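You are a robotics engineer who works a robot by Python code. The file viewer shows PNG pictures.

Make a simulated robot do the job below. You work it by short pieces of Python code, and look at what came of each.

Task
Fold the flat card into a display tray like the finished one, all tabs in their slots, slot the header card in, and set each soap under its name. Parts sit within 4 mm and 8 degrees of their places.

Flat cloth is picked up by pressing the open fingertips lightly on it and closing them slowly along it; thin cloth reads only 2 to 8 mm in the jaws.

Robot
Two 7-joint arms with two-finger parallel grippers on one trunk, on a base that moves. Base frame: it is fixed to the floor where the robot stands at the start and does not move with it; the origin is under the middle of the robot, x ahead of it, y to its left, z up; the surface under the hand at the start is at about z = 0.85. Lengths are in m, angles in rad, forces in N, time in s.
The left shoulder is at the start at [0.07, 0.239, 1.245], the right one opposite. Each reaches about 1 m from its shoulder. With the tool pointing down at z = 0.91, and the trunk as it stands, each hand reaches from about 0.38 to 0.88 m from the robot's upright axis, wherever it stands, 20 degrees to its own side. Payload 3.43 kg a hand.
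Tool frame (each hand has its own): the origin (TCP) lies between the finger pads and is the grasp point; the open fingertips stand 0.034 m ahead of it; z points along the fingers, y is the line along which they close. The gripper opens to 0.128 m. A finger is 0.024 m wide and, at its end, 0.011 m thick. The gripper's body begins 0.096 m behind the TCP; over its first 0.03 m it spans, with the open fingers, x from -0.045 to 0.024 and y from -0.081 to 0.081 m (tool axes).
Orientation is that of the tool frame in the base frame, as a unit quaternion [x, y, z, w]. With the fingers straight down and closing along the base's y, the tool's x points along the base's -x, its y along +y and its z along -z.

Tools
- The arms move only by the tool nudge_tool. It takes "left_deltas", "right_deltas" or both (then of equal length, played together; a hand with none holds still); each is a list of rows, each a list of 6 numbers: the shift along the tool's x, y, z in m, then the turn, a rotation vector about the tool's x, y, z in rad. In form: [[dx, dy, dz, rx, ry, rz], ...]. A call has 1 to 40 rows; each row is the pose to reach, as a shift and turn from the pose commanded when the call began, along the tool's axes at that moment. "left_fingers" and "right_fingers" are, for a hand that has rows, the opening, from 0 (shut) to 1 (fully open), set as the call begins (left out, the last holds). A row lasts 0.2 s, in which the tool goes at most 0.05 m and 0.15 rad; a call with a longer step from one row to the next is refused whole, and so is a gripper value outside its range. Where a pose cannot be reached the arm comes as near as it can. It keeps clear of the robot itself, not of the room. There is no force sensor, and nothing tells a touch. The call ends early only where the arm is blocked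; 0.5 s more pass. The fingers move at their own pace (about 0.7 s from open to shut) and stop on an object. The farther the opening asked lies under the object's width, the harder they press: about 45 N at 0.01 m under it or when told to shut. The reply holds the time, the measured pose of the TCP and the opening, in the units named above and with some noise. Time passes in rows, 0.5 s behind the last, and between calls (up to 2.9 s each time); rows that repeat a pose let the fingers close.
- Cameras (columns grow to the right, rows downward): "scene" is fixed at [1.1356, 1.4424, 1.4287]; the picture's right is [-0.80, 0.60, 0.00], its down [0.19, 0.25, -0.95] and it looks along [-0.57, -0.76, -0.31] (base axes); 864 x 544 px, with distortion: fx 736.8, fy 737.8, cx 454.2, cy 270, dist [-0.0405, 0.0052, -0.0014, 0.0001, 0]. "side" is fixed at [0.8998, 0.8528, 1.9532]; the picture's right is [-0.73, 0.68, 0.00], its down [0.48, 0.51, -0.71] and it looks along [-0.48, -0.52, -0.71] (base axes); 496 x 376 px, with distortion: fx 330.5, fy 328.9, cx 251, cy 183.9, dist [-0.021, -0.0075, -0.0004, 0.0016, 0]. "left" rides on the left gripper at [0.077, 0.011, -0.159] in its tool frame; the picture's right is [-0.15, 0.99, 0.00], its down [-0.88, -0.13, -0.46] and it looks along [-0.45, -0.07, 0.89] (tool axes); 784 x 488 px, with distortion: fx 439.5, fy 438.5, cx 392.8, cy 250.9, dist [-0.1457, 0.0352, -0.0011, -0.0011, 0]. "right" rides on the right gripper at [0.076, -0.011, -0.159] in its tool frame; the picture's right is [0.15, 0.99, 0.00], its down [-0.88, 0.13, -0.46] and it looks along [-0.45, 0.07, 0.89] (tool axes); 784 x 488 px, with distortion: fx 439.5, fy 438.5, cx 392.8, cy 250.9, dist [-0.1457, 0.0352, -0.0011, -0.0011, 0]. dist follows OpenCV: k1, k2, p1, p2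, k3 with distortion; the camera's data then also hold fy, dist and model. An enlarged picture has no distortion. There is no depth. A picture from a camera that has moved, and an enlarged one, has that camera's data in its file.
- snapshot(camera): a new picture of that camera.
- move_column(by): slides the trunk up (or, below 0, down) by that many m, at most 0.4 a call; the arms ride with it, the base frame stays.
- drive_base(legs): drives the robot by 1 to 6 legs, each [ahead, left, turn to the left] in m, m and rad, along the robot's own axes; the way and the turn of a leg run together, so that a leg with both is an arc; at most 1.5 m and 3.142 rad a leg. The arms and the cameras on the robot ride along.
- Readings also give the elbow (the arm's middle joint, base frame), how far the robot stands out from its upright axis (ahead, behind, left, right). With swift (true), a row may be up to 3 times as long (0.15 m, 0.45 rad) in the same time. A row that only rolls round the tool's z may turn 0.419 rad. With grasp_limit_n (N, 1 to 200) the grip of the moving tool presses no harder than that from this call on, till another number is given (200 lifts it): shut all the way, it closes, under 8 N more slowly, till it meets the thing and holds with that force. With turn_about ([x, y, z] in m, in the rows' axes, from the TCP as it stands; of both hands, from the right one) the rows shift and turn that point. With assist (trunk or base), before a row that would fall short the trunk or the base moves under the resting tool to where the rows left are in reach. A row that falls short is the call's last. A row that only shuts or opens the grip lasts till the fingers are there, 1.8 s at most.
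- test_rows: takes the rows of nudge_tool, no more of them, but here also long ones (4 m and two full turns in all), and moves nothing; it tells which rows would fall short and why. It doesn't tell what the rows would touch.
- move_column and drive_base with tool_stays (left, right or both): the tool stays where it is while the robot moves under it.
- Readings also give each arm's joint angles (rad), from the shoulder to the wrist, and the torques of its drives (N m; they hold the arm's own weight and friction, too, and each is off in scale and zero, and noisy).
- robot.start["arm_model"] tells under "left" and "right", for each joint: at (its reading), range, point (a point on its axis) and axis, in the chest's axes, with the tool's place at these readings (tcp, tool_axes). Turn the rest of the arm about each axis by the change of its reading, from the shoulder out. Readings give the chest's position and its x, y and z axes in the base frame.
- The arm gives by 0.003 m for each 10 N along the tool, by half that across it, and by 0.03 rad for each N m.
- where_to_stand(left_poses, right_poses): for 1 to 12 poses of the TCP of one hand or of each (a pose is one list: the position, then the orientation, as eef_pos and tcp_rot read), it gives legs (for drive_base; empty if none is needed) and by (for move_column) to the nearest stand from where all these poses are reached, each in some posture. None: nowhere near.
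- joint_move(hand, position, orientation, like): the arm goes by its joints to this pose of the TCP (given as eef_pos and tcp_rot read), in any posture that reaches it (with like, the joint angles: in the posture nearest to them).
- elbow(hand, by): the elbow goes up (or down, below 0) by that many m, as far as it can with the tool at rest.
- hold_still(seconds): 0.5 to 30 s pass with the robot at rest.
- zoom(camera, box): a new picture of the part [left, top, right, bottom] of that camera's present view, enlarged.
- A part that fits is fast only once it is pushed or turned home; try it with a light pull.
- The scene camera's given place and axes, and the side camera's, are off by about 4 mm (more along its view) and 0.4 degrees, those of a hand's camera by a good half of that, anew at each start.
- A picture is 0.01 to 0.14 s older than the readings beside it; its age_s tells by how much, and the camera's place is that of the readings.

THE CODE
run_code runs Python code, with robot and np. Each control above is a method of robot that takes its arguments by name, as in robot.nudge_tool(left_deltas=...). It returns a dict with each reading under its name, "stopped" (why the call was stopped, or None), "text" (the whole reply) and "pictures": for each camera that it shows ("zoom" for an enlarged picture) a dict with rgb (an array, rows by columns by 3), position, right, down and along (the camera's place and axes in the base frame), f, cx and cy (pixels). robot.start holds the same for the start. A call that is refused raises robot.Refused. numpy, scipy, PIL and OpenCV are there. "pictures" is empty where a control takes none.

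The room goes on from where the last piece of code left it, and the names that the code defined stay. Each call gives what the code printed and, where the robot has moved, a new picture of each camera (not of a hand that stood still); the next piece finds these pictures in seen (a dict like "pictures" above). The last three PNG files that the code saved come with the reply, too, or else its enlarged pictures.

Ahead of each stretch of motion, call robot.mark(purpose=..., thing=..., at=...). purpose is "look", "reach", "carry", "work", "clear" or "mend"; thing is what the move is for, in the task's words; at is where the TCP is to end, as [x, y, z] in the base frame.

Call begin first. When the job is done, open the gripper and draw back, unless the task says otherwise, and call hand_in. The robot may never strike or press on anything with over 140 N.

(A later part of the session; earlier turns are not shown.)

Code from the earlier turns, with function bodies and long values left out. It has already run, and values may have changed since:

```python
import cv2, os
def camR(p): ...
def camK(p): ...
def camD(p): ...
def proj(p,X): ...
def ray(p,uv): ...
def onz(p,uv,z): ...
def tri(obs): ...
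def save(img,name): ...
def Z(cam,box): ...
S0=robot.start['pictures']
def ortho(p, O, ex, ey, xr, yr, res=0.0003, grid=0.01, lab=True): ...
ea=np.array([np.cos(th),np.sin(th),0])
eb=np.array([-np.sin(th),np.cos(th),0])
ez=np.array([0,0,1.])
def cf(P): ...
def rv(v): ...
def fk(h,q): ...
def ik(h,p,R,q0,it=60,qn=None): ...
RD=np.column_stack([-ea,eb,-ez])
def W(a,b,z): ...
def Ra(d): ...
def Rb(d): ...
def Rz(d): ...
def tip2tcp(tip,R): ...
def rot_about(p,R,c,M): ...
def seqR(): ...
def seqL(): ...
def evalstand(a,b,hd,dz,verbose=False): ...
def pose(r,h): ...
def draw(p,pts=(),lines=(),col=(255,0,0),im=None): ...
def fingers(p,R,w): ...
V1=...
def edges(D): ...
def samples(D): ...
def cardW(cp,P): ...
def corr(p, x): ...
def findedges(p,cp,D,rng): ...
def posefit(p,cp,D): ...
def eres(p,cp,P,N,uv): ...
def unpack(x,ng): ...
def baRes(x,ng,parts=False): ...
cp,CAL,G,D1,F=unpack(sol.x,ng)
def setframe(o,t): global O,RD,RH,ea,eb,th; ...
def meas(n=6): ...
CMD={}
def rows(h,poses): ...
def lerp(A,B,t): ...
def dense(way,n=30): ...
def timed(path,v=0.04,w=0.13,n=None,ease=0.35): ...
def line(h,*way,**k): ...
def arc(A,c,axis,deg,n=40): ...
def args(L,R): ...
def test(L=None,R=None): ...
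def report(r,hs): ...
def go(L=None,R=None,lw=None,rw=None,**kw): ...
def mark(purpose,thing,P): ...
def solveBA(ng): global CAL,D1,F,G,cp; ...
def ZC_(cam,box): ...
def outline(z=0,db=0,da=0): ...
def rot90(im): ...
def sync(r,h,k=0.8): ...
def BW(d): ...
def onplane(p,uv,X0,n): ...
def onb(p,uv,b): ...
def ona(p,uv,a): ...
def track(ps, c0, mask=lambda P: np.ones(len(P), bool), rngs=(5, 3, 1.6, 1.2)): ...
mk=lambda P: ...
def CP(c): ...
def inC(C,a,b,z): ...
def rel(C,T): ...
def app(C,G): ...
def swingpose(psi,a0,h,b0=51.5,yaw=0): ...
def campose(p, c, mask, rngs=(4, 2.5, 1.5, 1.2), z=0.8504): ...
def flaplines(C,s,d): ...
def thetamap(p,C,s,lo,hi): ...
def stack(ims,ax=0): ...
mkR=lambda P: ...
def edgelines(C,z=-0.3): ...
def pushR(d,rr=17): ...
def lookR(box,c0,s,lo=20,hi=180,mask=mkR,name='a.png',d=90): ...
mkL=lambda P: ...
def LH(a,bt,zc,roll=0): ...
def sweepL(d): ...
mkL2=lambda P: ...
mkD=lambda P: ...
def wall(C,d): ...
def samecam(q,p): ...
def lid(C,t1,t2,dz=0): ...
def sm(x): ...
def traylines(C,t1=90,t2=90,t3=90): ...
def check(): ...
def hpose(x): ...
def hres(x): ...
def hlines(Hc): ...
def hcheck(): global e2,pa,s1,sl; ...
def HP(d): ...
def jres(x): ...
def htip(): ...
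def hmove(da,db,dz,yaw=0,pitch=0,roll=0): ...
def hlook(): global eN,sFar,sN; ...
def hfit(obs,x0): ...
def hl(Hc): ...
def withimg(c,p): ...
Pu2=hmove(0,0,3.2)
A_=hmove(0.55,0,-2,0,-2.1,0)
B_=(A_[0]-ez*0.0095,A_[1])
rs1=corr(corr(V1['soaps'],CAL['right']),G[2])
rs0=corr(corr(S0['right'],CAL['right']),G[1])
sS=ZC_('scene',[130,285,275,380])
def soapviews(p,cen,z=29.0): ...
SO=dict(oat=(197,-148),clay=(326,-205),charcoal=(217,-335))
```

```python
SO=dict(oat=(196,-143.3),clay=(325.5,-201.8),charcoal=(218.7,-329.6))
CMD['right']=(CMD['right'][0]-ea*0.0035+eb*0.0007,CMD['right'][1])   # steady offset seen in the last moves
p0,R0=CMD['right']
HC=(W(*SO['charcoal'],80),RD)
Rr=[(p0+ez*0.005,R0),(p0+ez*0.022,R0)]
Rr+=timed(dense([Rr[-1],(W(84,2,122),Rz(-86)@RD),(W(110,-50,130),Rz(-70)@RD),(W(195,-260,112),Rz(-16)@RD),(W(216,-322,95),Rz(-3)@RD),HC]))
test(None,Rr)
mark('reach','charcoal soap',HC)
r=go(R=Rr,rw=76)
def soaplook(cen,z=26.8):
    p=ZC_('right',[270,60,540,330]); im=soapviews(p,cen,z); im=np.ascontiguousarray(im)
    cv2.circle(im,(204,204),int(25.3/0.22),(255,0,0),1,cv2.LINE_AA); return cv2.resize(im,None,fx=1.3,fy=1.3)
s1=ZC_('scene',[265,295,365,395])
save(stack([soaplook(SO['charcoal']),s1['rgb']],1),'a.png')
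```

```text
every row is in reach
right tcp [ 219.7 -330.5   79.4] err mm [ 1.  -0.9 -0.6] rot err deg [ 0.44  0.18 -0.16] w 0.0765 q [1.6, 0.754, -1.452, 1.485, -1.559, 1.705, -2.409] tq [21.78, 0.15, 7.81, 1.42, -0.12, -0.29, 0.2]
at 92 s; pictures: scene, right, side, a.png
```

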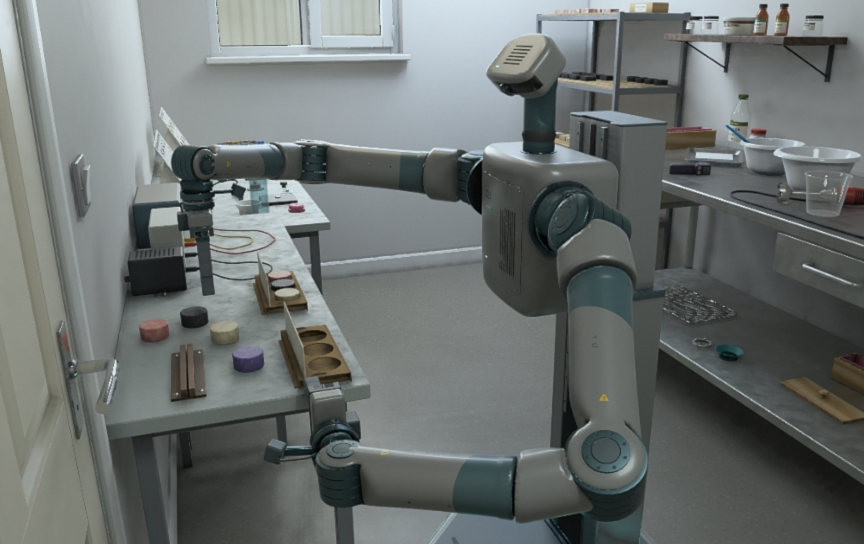

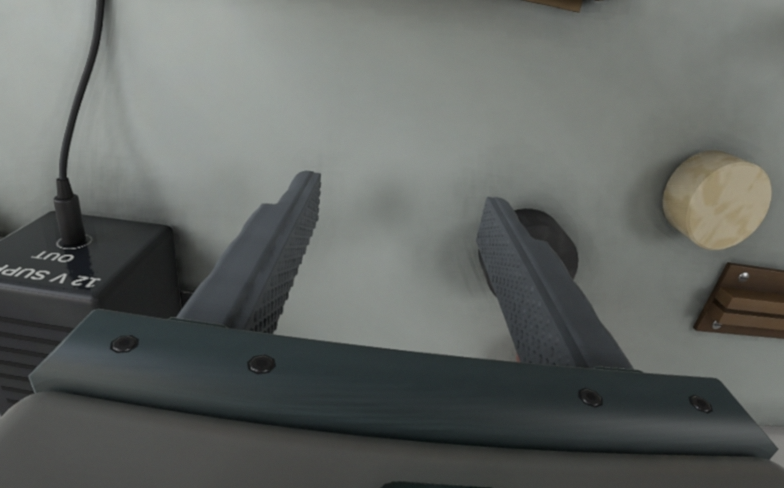

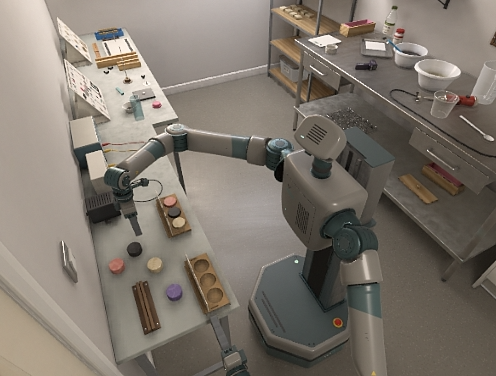

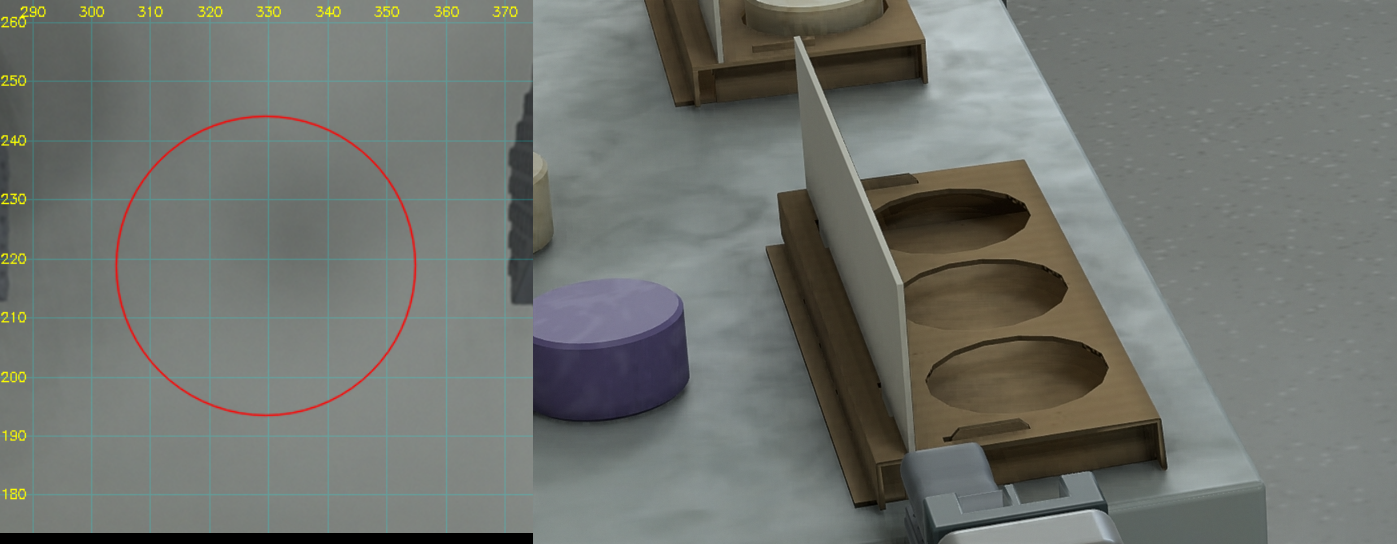

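```python
print(r['text'])
sS2=ZC_('scene',[130,285,275,380]); p=ZC_('right',[440,120,784,370])
def region(p,z): return ortho(p,W(0,0,z),-eb,ea,(0.10,0.30),(0.16,0.36),res=0.0003)
save(stack([stack([sS['rgb'],sS2['rgb']],1),stack([region(sS2,26.8),region(p,26.8)],1)]),'a.png')
```

```text
clock: 92.4
left_eef_pos: [0.685, 0.4582, 0.8686]
left_tcp_rot: [0.7, -0.102, -0.106, 0.699]
left_width: 0.006
left_joint angles: [0.56, 0.977, -0.777, 1.728, -0.485, 1.025, -0.045]
left_joint torques: [12.91, 9.11, 12.12, 3.63, 0.73, 0.09, -0.11]
left_elbow: [0.5037, 0.918, 0.9005]
right_eef_pos: [0.6761, -0.0675, 0.9301]
right_tcp_rot: [0.148, 0.989, 0.004, -0.001]
right_width: 0.0765
right_joint angles: [1.6, 0.754, -1.452, 1.485, -1.559, 1.705, -2.409]
right_joint torques: [21.78, 0.15, 7.81, 1.42, -0.12, -0.29, 0.2]
right_elbow: [0.3543, -0.1788, 1.1192]
right joints allow a turn about the tool's z of: [5.411, -0.524]
trunk travel left (down, up): [-0.585, 0.355]
robot x, y, heading: [0.118, 0.4265, -0.3]
stands out: [0.733, 0.299, 0.668, 0.587]
chest position: [0.1226, 0.4271, 1.1065]
chest axes: [[0.9558, -0.294, -0.0039], [0.294, 0.9558, -0.0004], [0.0038, -0.0008, 1.0]]
at 92 s; pictures: a.png
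```

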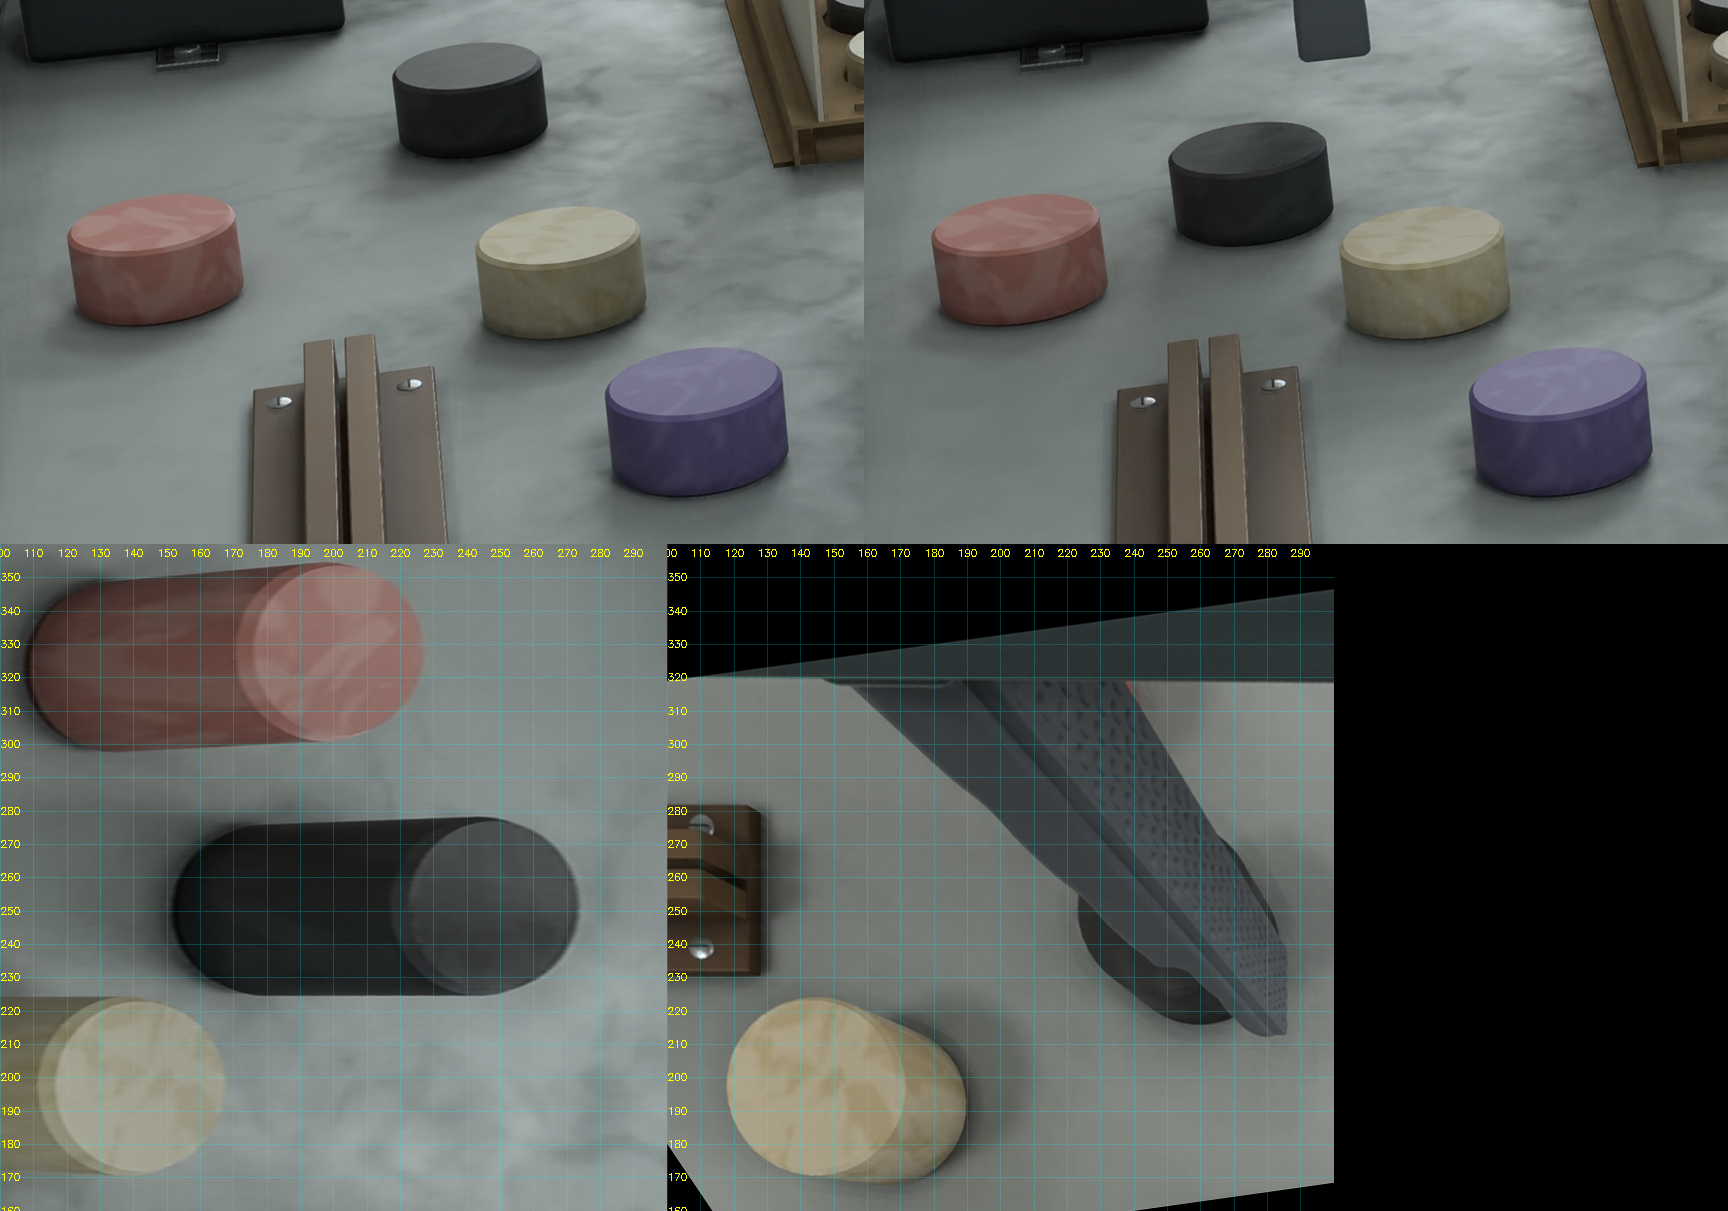

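```python
SO=dict(oat=(197.5,-143.5),clay=(327.3,-202.5),charcoal=(251.3,-249.7))
sync(r,'right',0.6)
HC=(W(*SO['charcoal'],72),RD)
mark('reach','charcoal soap',HC)
r=go(R=line('right',(W(247,-260,79),RD),HC,v=0.03))
save(soaplook(SO['charcoal']),'a.png')
```

```text
right tcp [ 250.4 -248.5   69.4] err mm [-0.9  1.2 -2.6] rot err deg [-0.45 -0.07 -0.27] w 0.0765 q [1.614, 0.571, -1.491, 1.365, -1.562, 1.681, -2.346] tq [22.9, 1.6, 9.25, 1.63, -0.18, -0.31, 0.19]
at 94 s; pictures: scene, right, side, a.png
```

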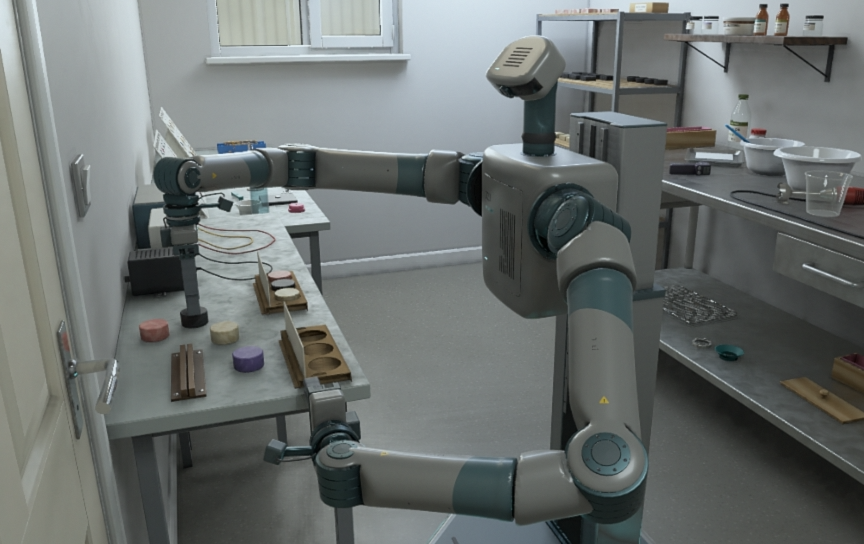

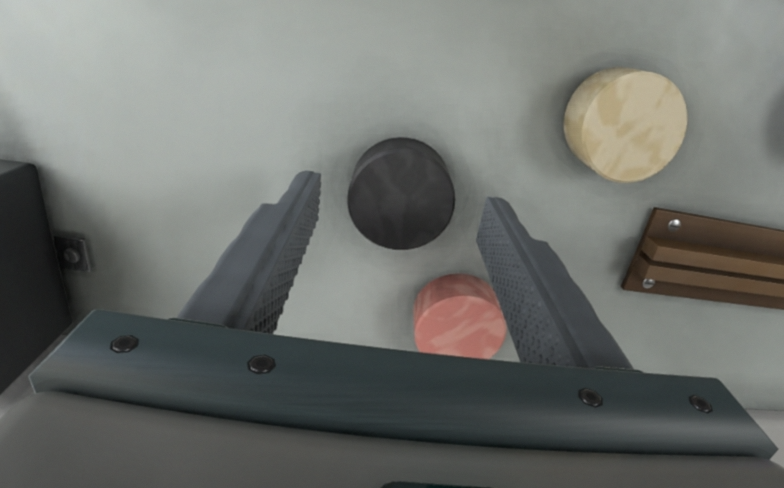

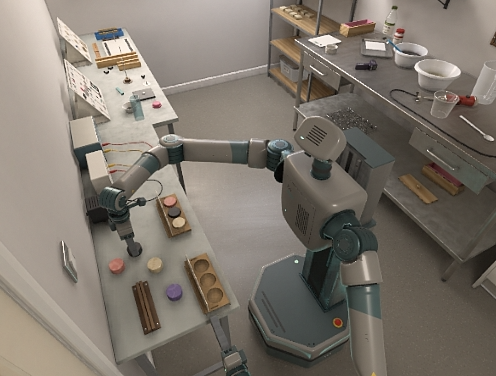

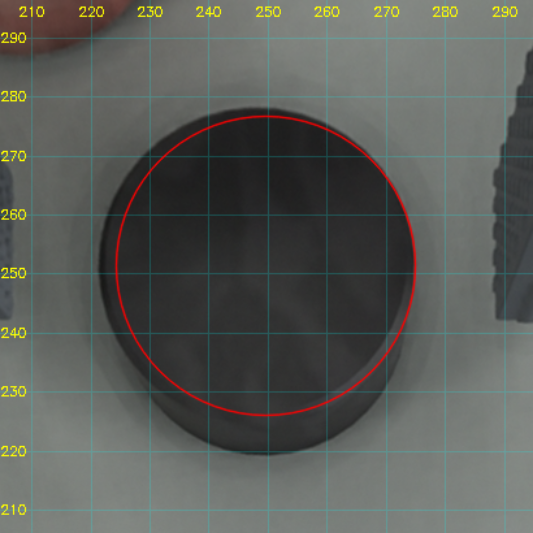

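```python
sync(r,'right',0.7)
GS=(W(251.3,-248.2,52),RD)
mark('reach','charcoal soap',GS)
r=go(R=line('right',GS,n=3))
r=go(R=[GS]*3,rw=0,grasp_limit_n=22); print(r['right_width'])
HOLE=dict(oat=(41,69.5),charcoal=(41,3.3),clay=(41,-62.9))
def carry(nm,Rend,zh=78):
    p0,R0=CMD['right']; a0,b0,z0=cf(p0); a1,b1=HOLE[nm]; f=lambda t:lerp((p0,R0),(p0,Rend),t)[1]
    def at(a,z):
        t=min(1,(a0-a)/(a0-a1-25)); return (W(a,b0+(b1-b0)*t,z),f(t))
    return timed(dense([CMD['right'],at(a0,z0+22),at(a0-12,z0+55),at(max(a0-55,135),138),at(112,146),at(62,146),at(a1+4,130),at(a1,108),(W(a1,b1,zh),Rend)]),v=0.034)
Rr=carry('charcoal',RD); print(len(Rr)); print(np.array([cf(x[0]) for x in Rr]).round())
test(None,Rr)
```

```text
right tcp [ 249.6 -248.6   52.3] err mm [-1.7 -0.4  0.3] rot err deg [ 0.02 -0.11  0.31] w 0.0765 q [1.59, 0.578, -1.494, 1.377, -1.576, 1.651, -2.353] tq [24.17, 1.58, 8.59, 2.64, -0.37, -0.32, 0.16]
right tcp [ 249.5 -249.4   52.7] err mm [-1.8 -1.2  0.7] rot err deg [0.11 0.02 0.42] w 0.0508 q [1.59, 0.576, -1.496, 1.372, -1.574, 1.655, -2.356] tq [23.58, 1.27, 8.75, 2.18, -0.23, -0.22, 0.21]
0.0508
15
[[ 250. -247.   77.]
 [ 242. -236.  100.]
 [ 229. -218.  114.]
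 [ 213. -197.  126.]
 [ 197. -174.  138.]
 [ 178. -149.  140.]
 [ 159. -123.  142.]
 [ 140.  -97.  143.]
 [ 121.  -71.  145.]
 [ 101.  -46.  146.]
 [  82.  -22.  146.]
 [  64.    0.  146.]
 [  45.    3.  130.]
 [  41.    3.  104.]
 [  41.    3.   78.]]
every row is in reach
at 97 s; pictures: scene, right, side
```

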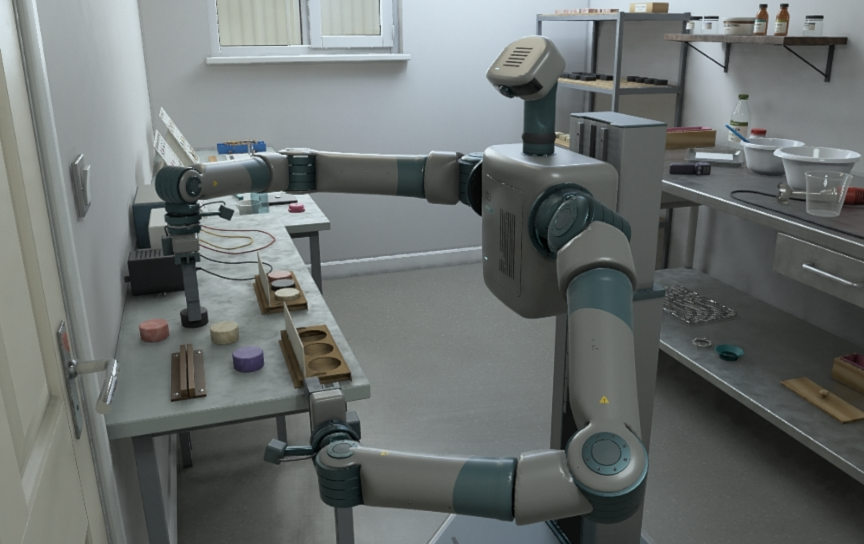

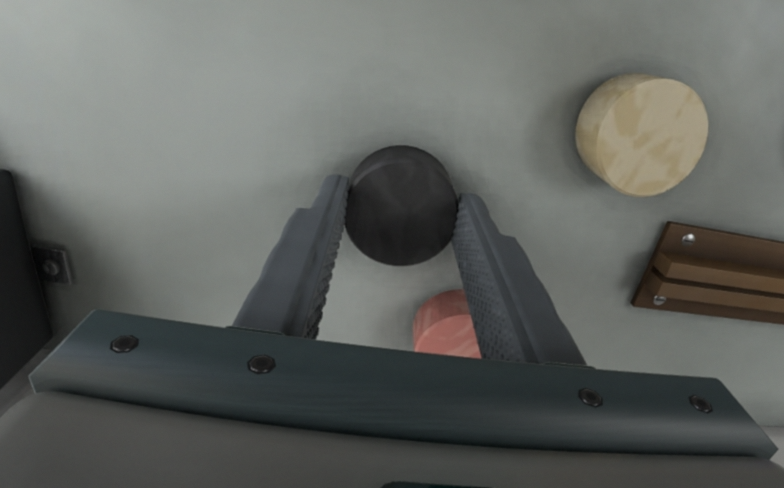

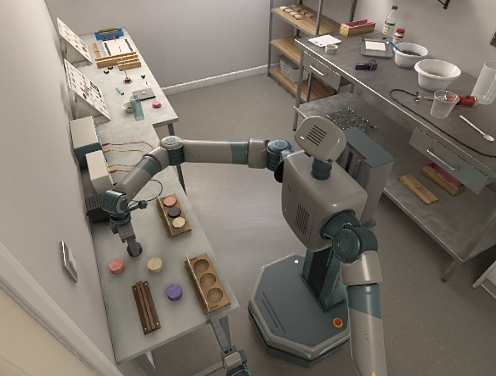

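```python
HOLE['charcoal']=(40,3.3)
sync(r,'right',0.5)
Rr=carry('charcoal',RD,76)
mark('carry','charcoal soap',Rr[-1])
r=go(R=Rr)
def holelook(nm,zb):
    # rectify on the deck plane; draw the soap's outline as seen on its own top plane, dropped straight down
    p=ZC_('right',[130,20,680,330]); cen=HOLE[nm]
    d=ortho(p,W(0,0,17.0),-eb,ea,((-cen[1]-110)/1000,(-cen[1]+110)/1000),((cen[0]-45)/1000,(cen[0]+45)/1000),res=0.0002)
    t=ortho(p,W(0,0,zb),-eb,ea,((-cen[1]-45)/1000,(-cen[1]+45)/1000),((cen[0]-45)/1000,(cen[0]+45)/1000),res=0.0002)
    s1=ZC_('scene',[280,310,360,390])
    save(stack([stack([d,t],1),s1['rgb']]),'a.png')
holelook('charcoal',cf(pose(r,'right')[0])[2]-52.5+25.5)
```

```text
right tcp [39.6  3.8 75. ] err mm [-0.4  0.5 -1. ] rot err deg [0.11 0.02 0.42] w 0.0508 q [1.649, 0.253, -1.491, 1.904, -1.47, 1.639, -1.494] tq [20.86, 0.72, 8.73, 1.59, -0.39, -0.31, 0.05]
at 100 s; pictures: scene, right, side, a.png
```

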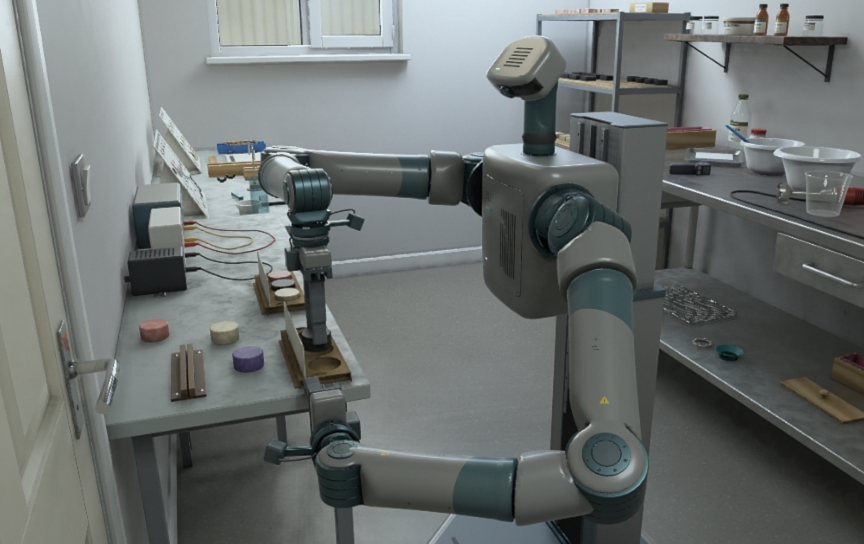

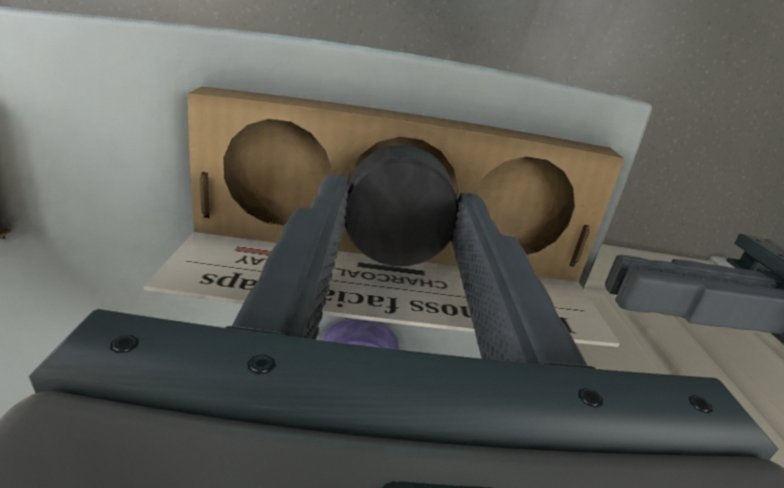

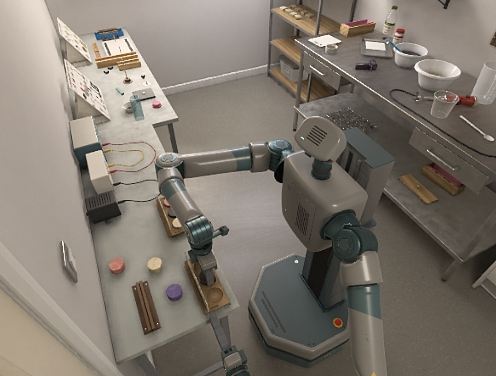

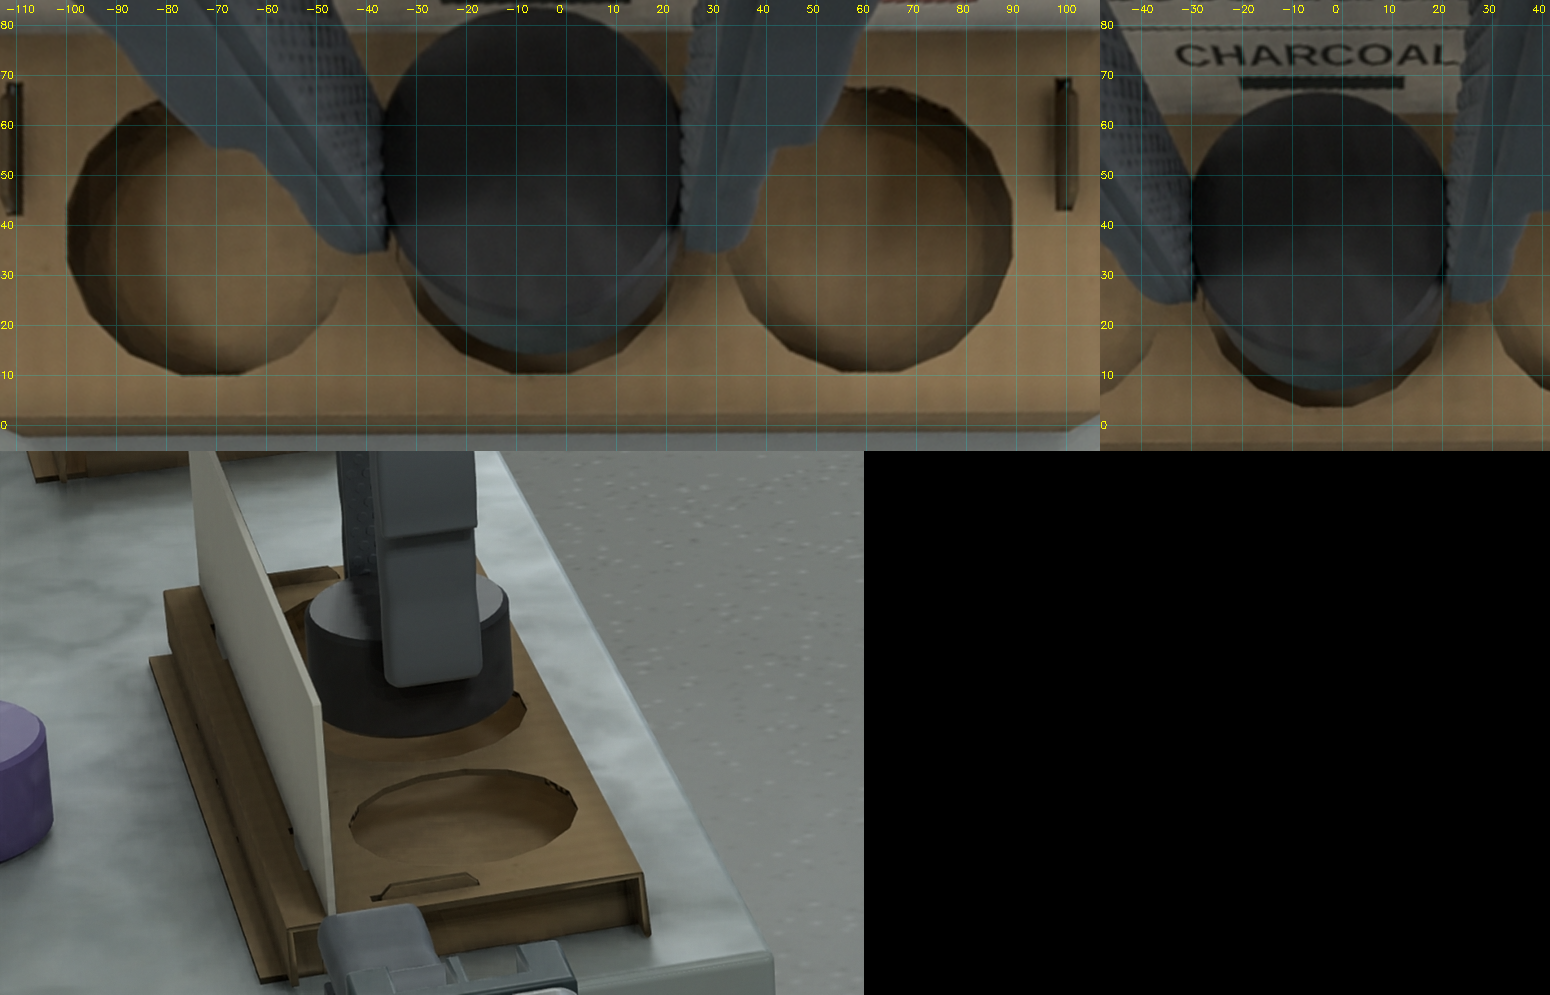

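```python
def shift(da,db,dz): return (CMD['right'][0]+(da*ea+db*eb+dz*ez)/1000,CMD['right'][1])
A_=shift(-1.0,0.9,-3); B_=shift(-1.0,0.9,-21.8)
mark('carry','charcoal soap',B_)
r=go(R=[A_]+timed(dense([A_,B_]),n=4))
s1=ZC_('scene',[280,315,360,390]); e2=ZC_('left',[340,70,470,230]); save(stack([s1['rgb'],e2['rgb']],1),'a.png')
```

```text
right tcp [38.5  3.  54. ] err mm [-0.5 -1.2 -0.2] rot err deg [ 0.   -0.   -0.05] w 0.0508 q [1.618, 0.255, -1.513, 1.916, -1.51, 1.618, -1.48] tq [20.15, 1.85, 8.39, 0.14, -0.13, 0.08, 0.11]
at 102 s; pictures: scene, right, side, a.png
```

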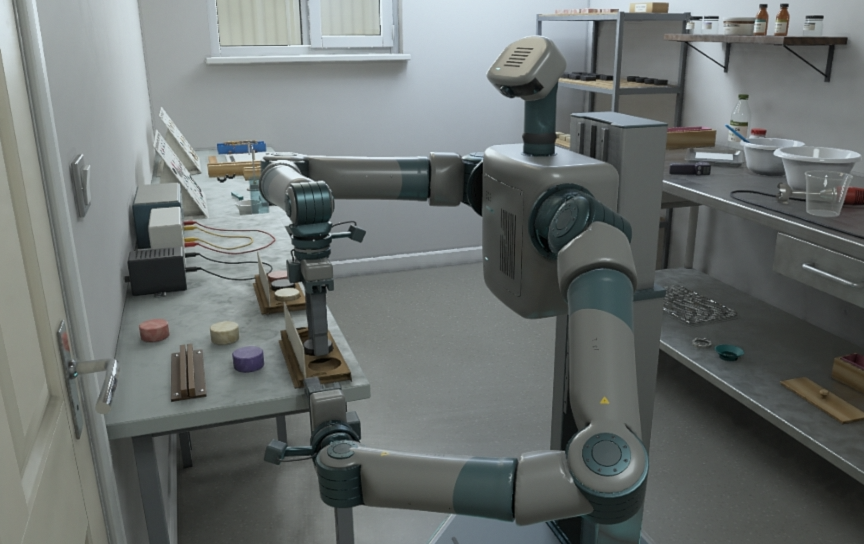

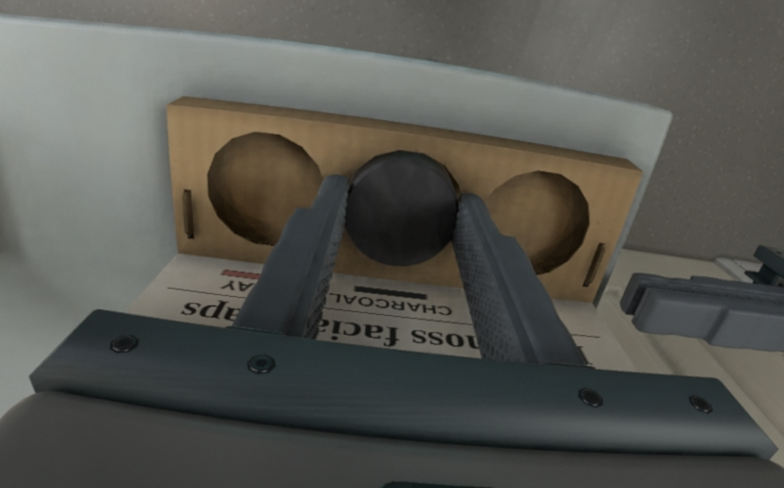

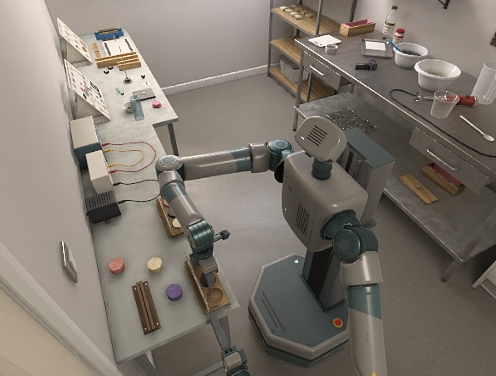

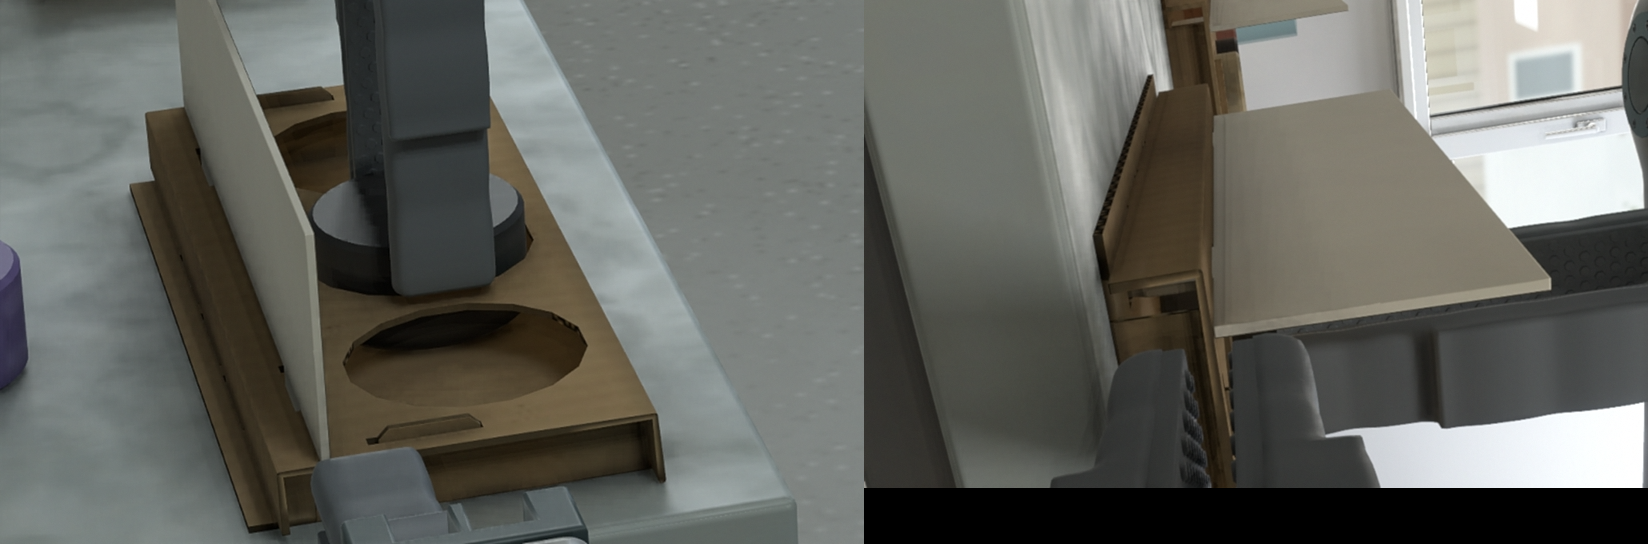

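```python
t1,b1=onb(s1,(310,237),117),onb(s1,(325,457),117); print(t1,b1,'lean',np.degrees(np.arctan2(t1[0]-b1[0],t1[2]-b1[2])))
def toSoap(nm,Rend):
    p0,R0=CMD['right']; a0,b0,z0=cf(p0); a1,b1=SO[nm]; f=lambda t:lerp((p0,R0),(p0,Rend),t)[1]
    def at(a,z):
        t=min(1,max(0,(a-a0)/(a1-a0-4))); return (W(a,b0+(b1-b0)*t,z),f(t))
    up=[CMD['right'],(p0+ez*0.006,R0)]
    return up+timed(dense([up[-1],at(a0,100),at(a0+6,122),at(70,130),at(125,128),at(a1-22,104),at(a1-3,86),(W(a1,b1,72),Rend)]),v=0.038)
sync(r,'right',0.5)
RO=Rz(22)@RD
Rr=toSoap('oat',RO); test(None,Rr)
mark('reach','oat soap',Rr[-1])
r=go(R=Rr,rw=74)
s1=ZC_('scene',[265,295,365,395])
save(stack([soaplook(SO['oat']),s1['rgb']],1),'a.png')
```

```text
[ 81.1502 117.      73.7085] [ 81.3115 117.      18.1083] lean -0.166232630572514
every row is in reach
right tcp [ 195.3 -144.1   73.4] err mm [-2.2 -0.6  1.4] rot err deg [-0.    0.    0.02] w 0.0741 q [1.599, 0.469, -1.464, 1.559, -1.553, 1.688, -2.44] tq [21.98, 1.07, 8.97, 1.8, -0.44, -0.21, 0.15]
at 105 s; pictures: scene, right, side, a.png
```

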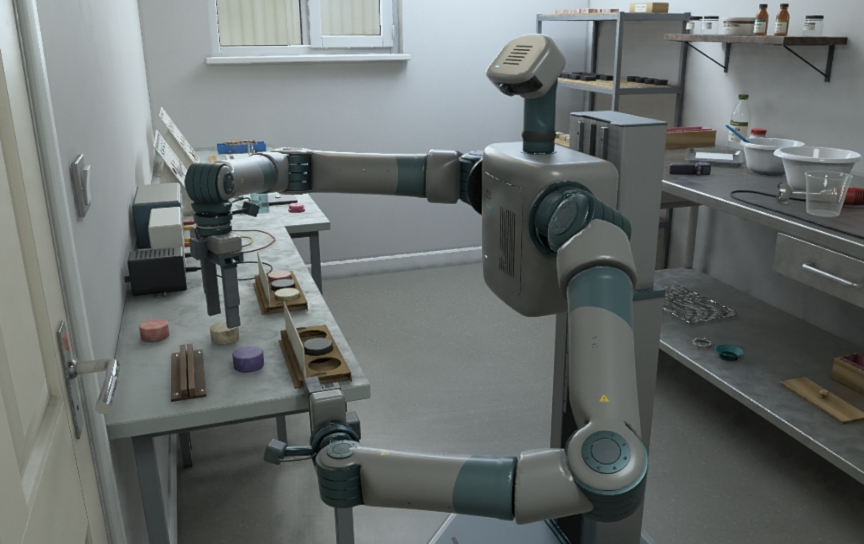

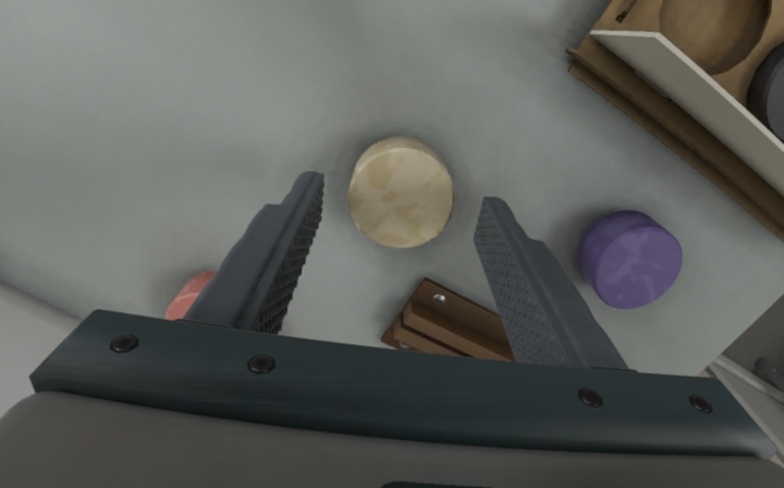

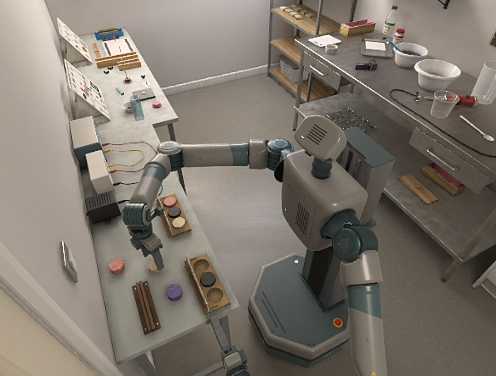

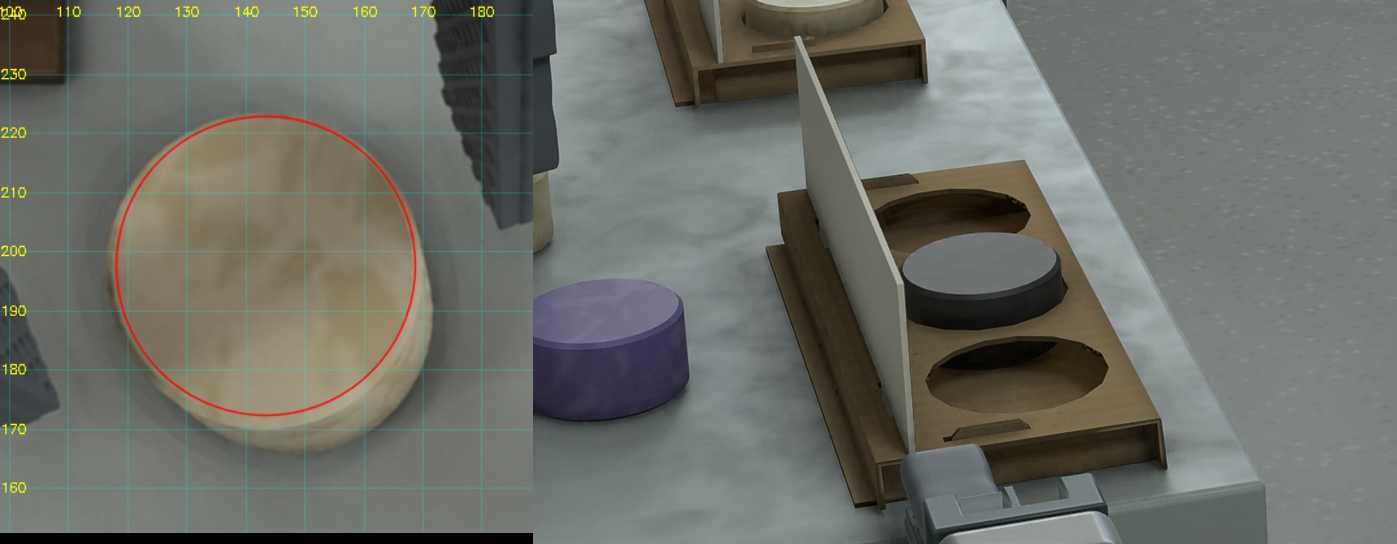

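```python
sync(r,'right',0.7)
GS=(W(196.8,-143.2,52),RO)
mark('reach','oat soap',GS)
r=go(R=line('right',GS,n=3))
r=go(R=[GS]*3,rw=0,grasp_limit_n=22); zg=cf(pose(r,'right')[0])[2]
assert 0.046<r['right_width']<0.056
sync(r,'right',0.5)
HOLE['oat']=(39.5,70.5)
Rr=carry('oat',Rz(38)@RD,76)
mark('carry','oat soap',Rr[-1])
r=go(R=Rr)
holelook('oat',cf(pose(r,'right')[0])[2]-zg+25.5)
```

```text
right tcp [ 196.6 -142.1   53.3] err mm [-0.2  1.1  1.3] rot err deg [-0.07 -0.15  0.02] w 0.0741 q [1.573, 0.468, -1.477, 1.559, -1.578, 1.663, -2.436] tq [23.05, 0.57, 9.38, 0.81, -0.46, -0.36, 0.15]
right tcp [ 196.5 -142.    53.4] err mm [-0.3  1.2  1.4] rot err deg [-0.11 -0.04  0.02] w 0.0507 q [1.573, 0.466, -1.477, 1.559, -1.578, 1.663, -2.438] tq [21.84, 1.82, 8.44, 2.0, 0.08, -0.04, 0.18]
right tcp [40.6 70.4 76. ] err mm [ 1.1 -0.1  0. ] rot err deg [ 0.15 -0.05  0.29] w 0.0507 q [1.621, 0.096, -1.47, 1.775, -1.506, 1.66, -2.128] tq [20.68, 1.69, 8.94, 0.7, -0.33, -0.43, 0.1]
at 111 s; pictures: scene, right, side, a.png
```

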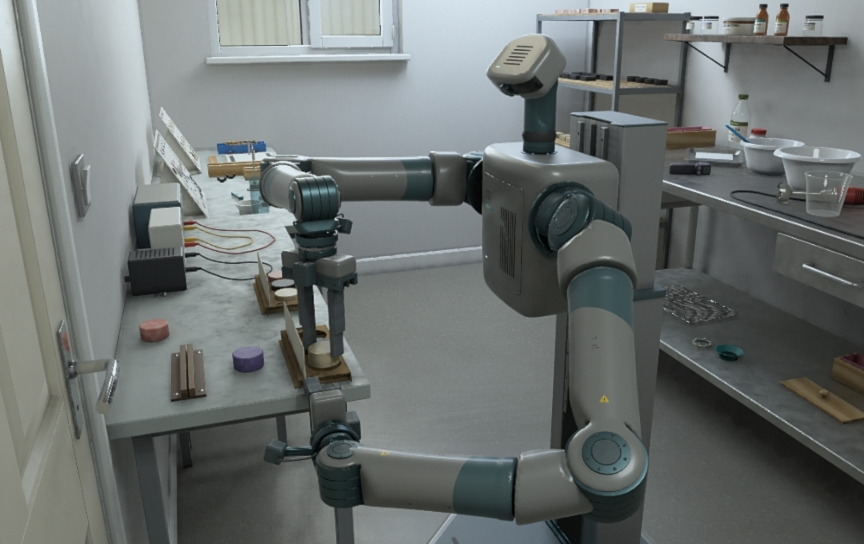

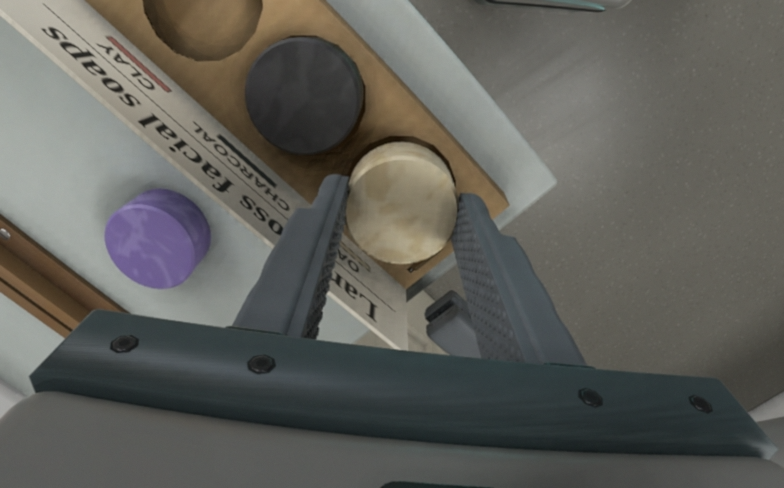

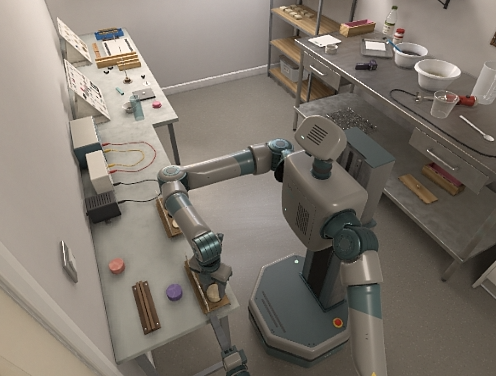

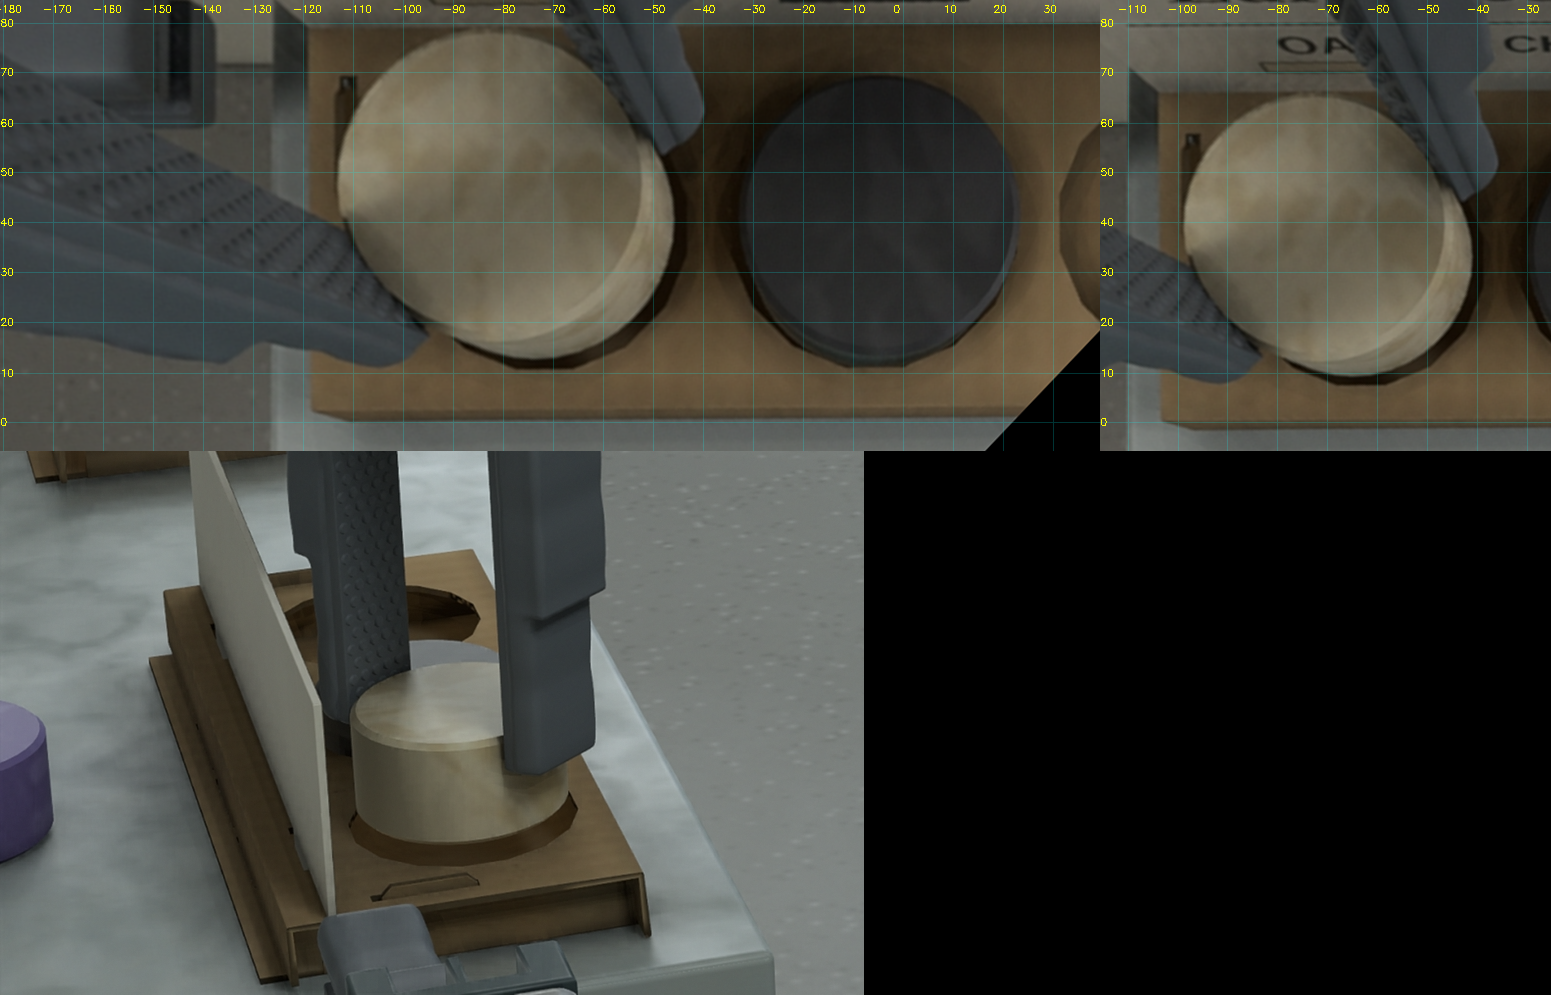

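```python
B_=shift(0.5,-0.1,-21.5)
mark('carry','oat soap',B_)
r=go(R=line('right',B_,n=4))
s1=ZC_('scene',[280,315,360,390]); p=ZC_('right',[200,20,600,330]); save(stack([s1['rgb'],p['rgb']],1),'a.png')
```

```text
right tcp [40.5 69.3 55.3] err mm [ 0.5 -1.1  0.8] rot err deg [ 0.15 -0.05  0.29] w 0.0507 q [1.592, 0.099, -1.494, 1.78, -1.539, 1.641, -2.131] tq [20.12, 2.14, 9.05, 0.54, -0.66, -0.32, 0.19]
at 113 s; pictures: scene, right, side, a.png
```

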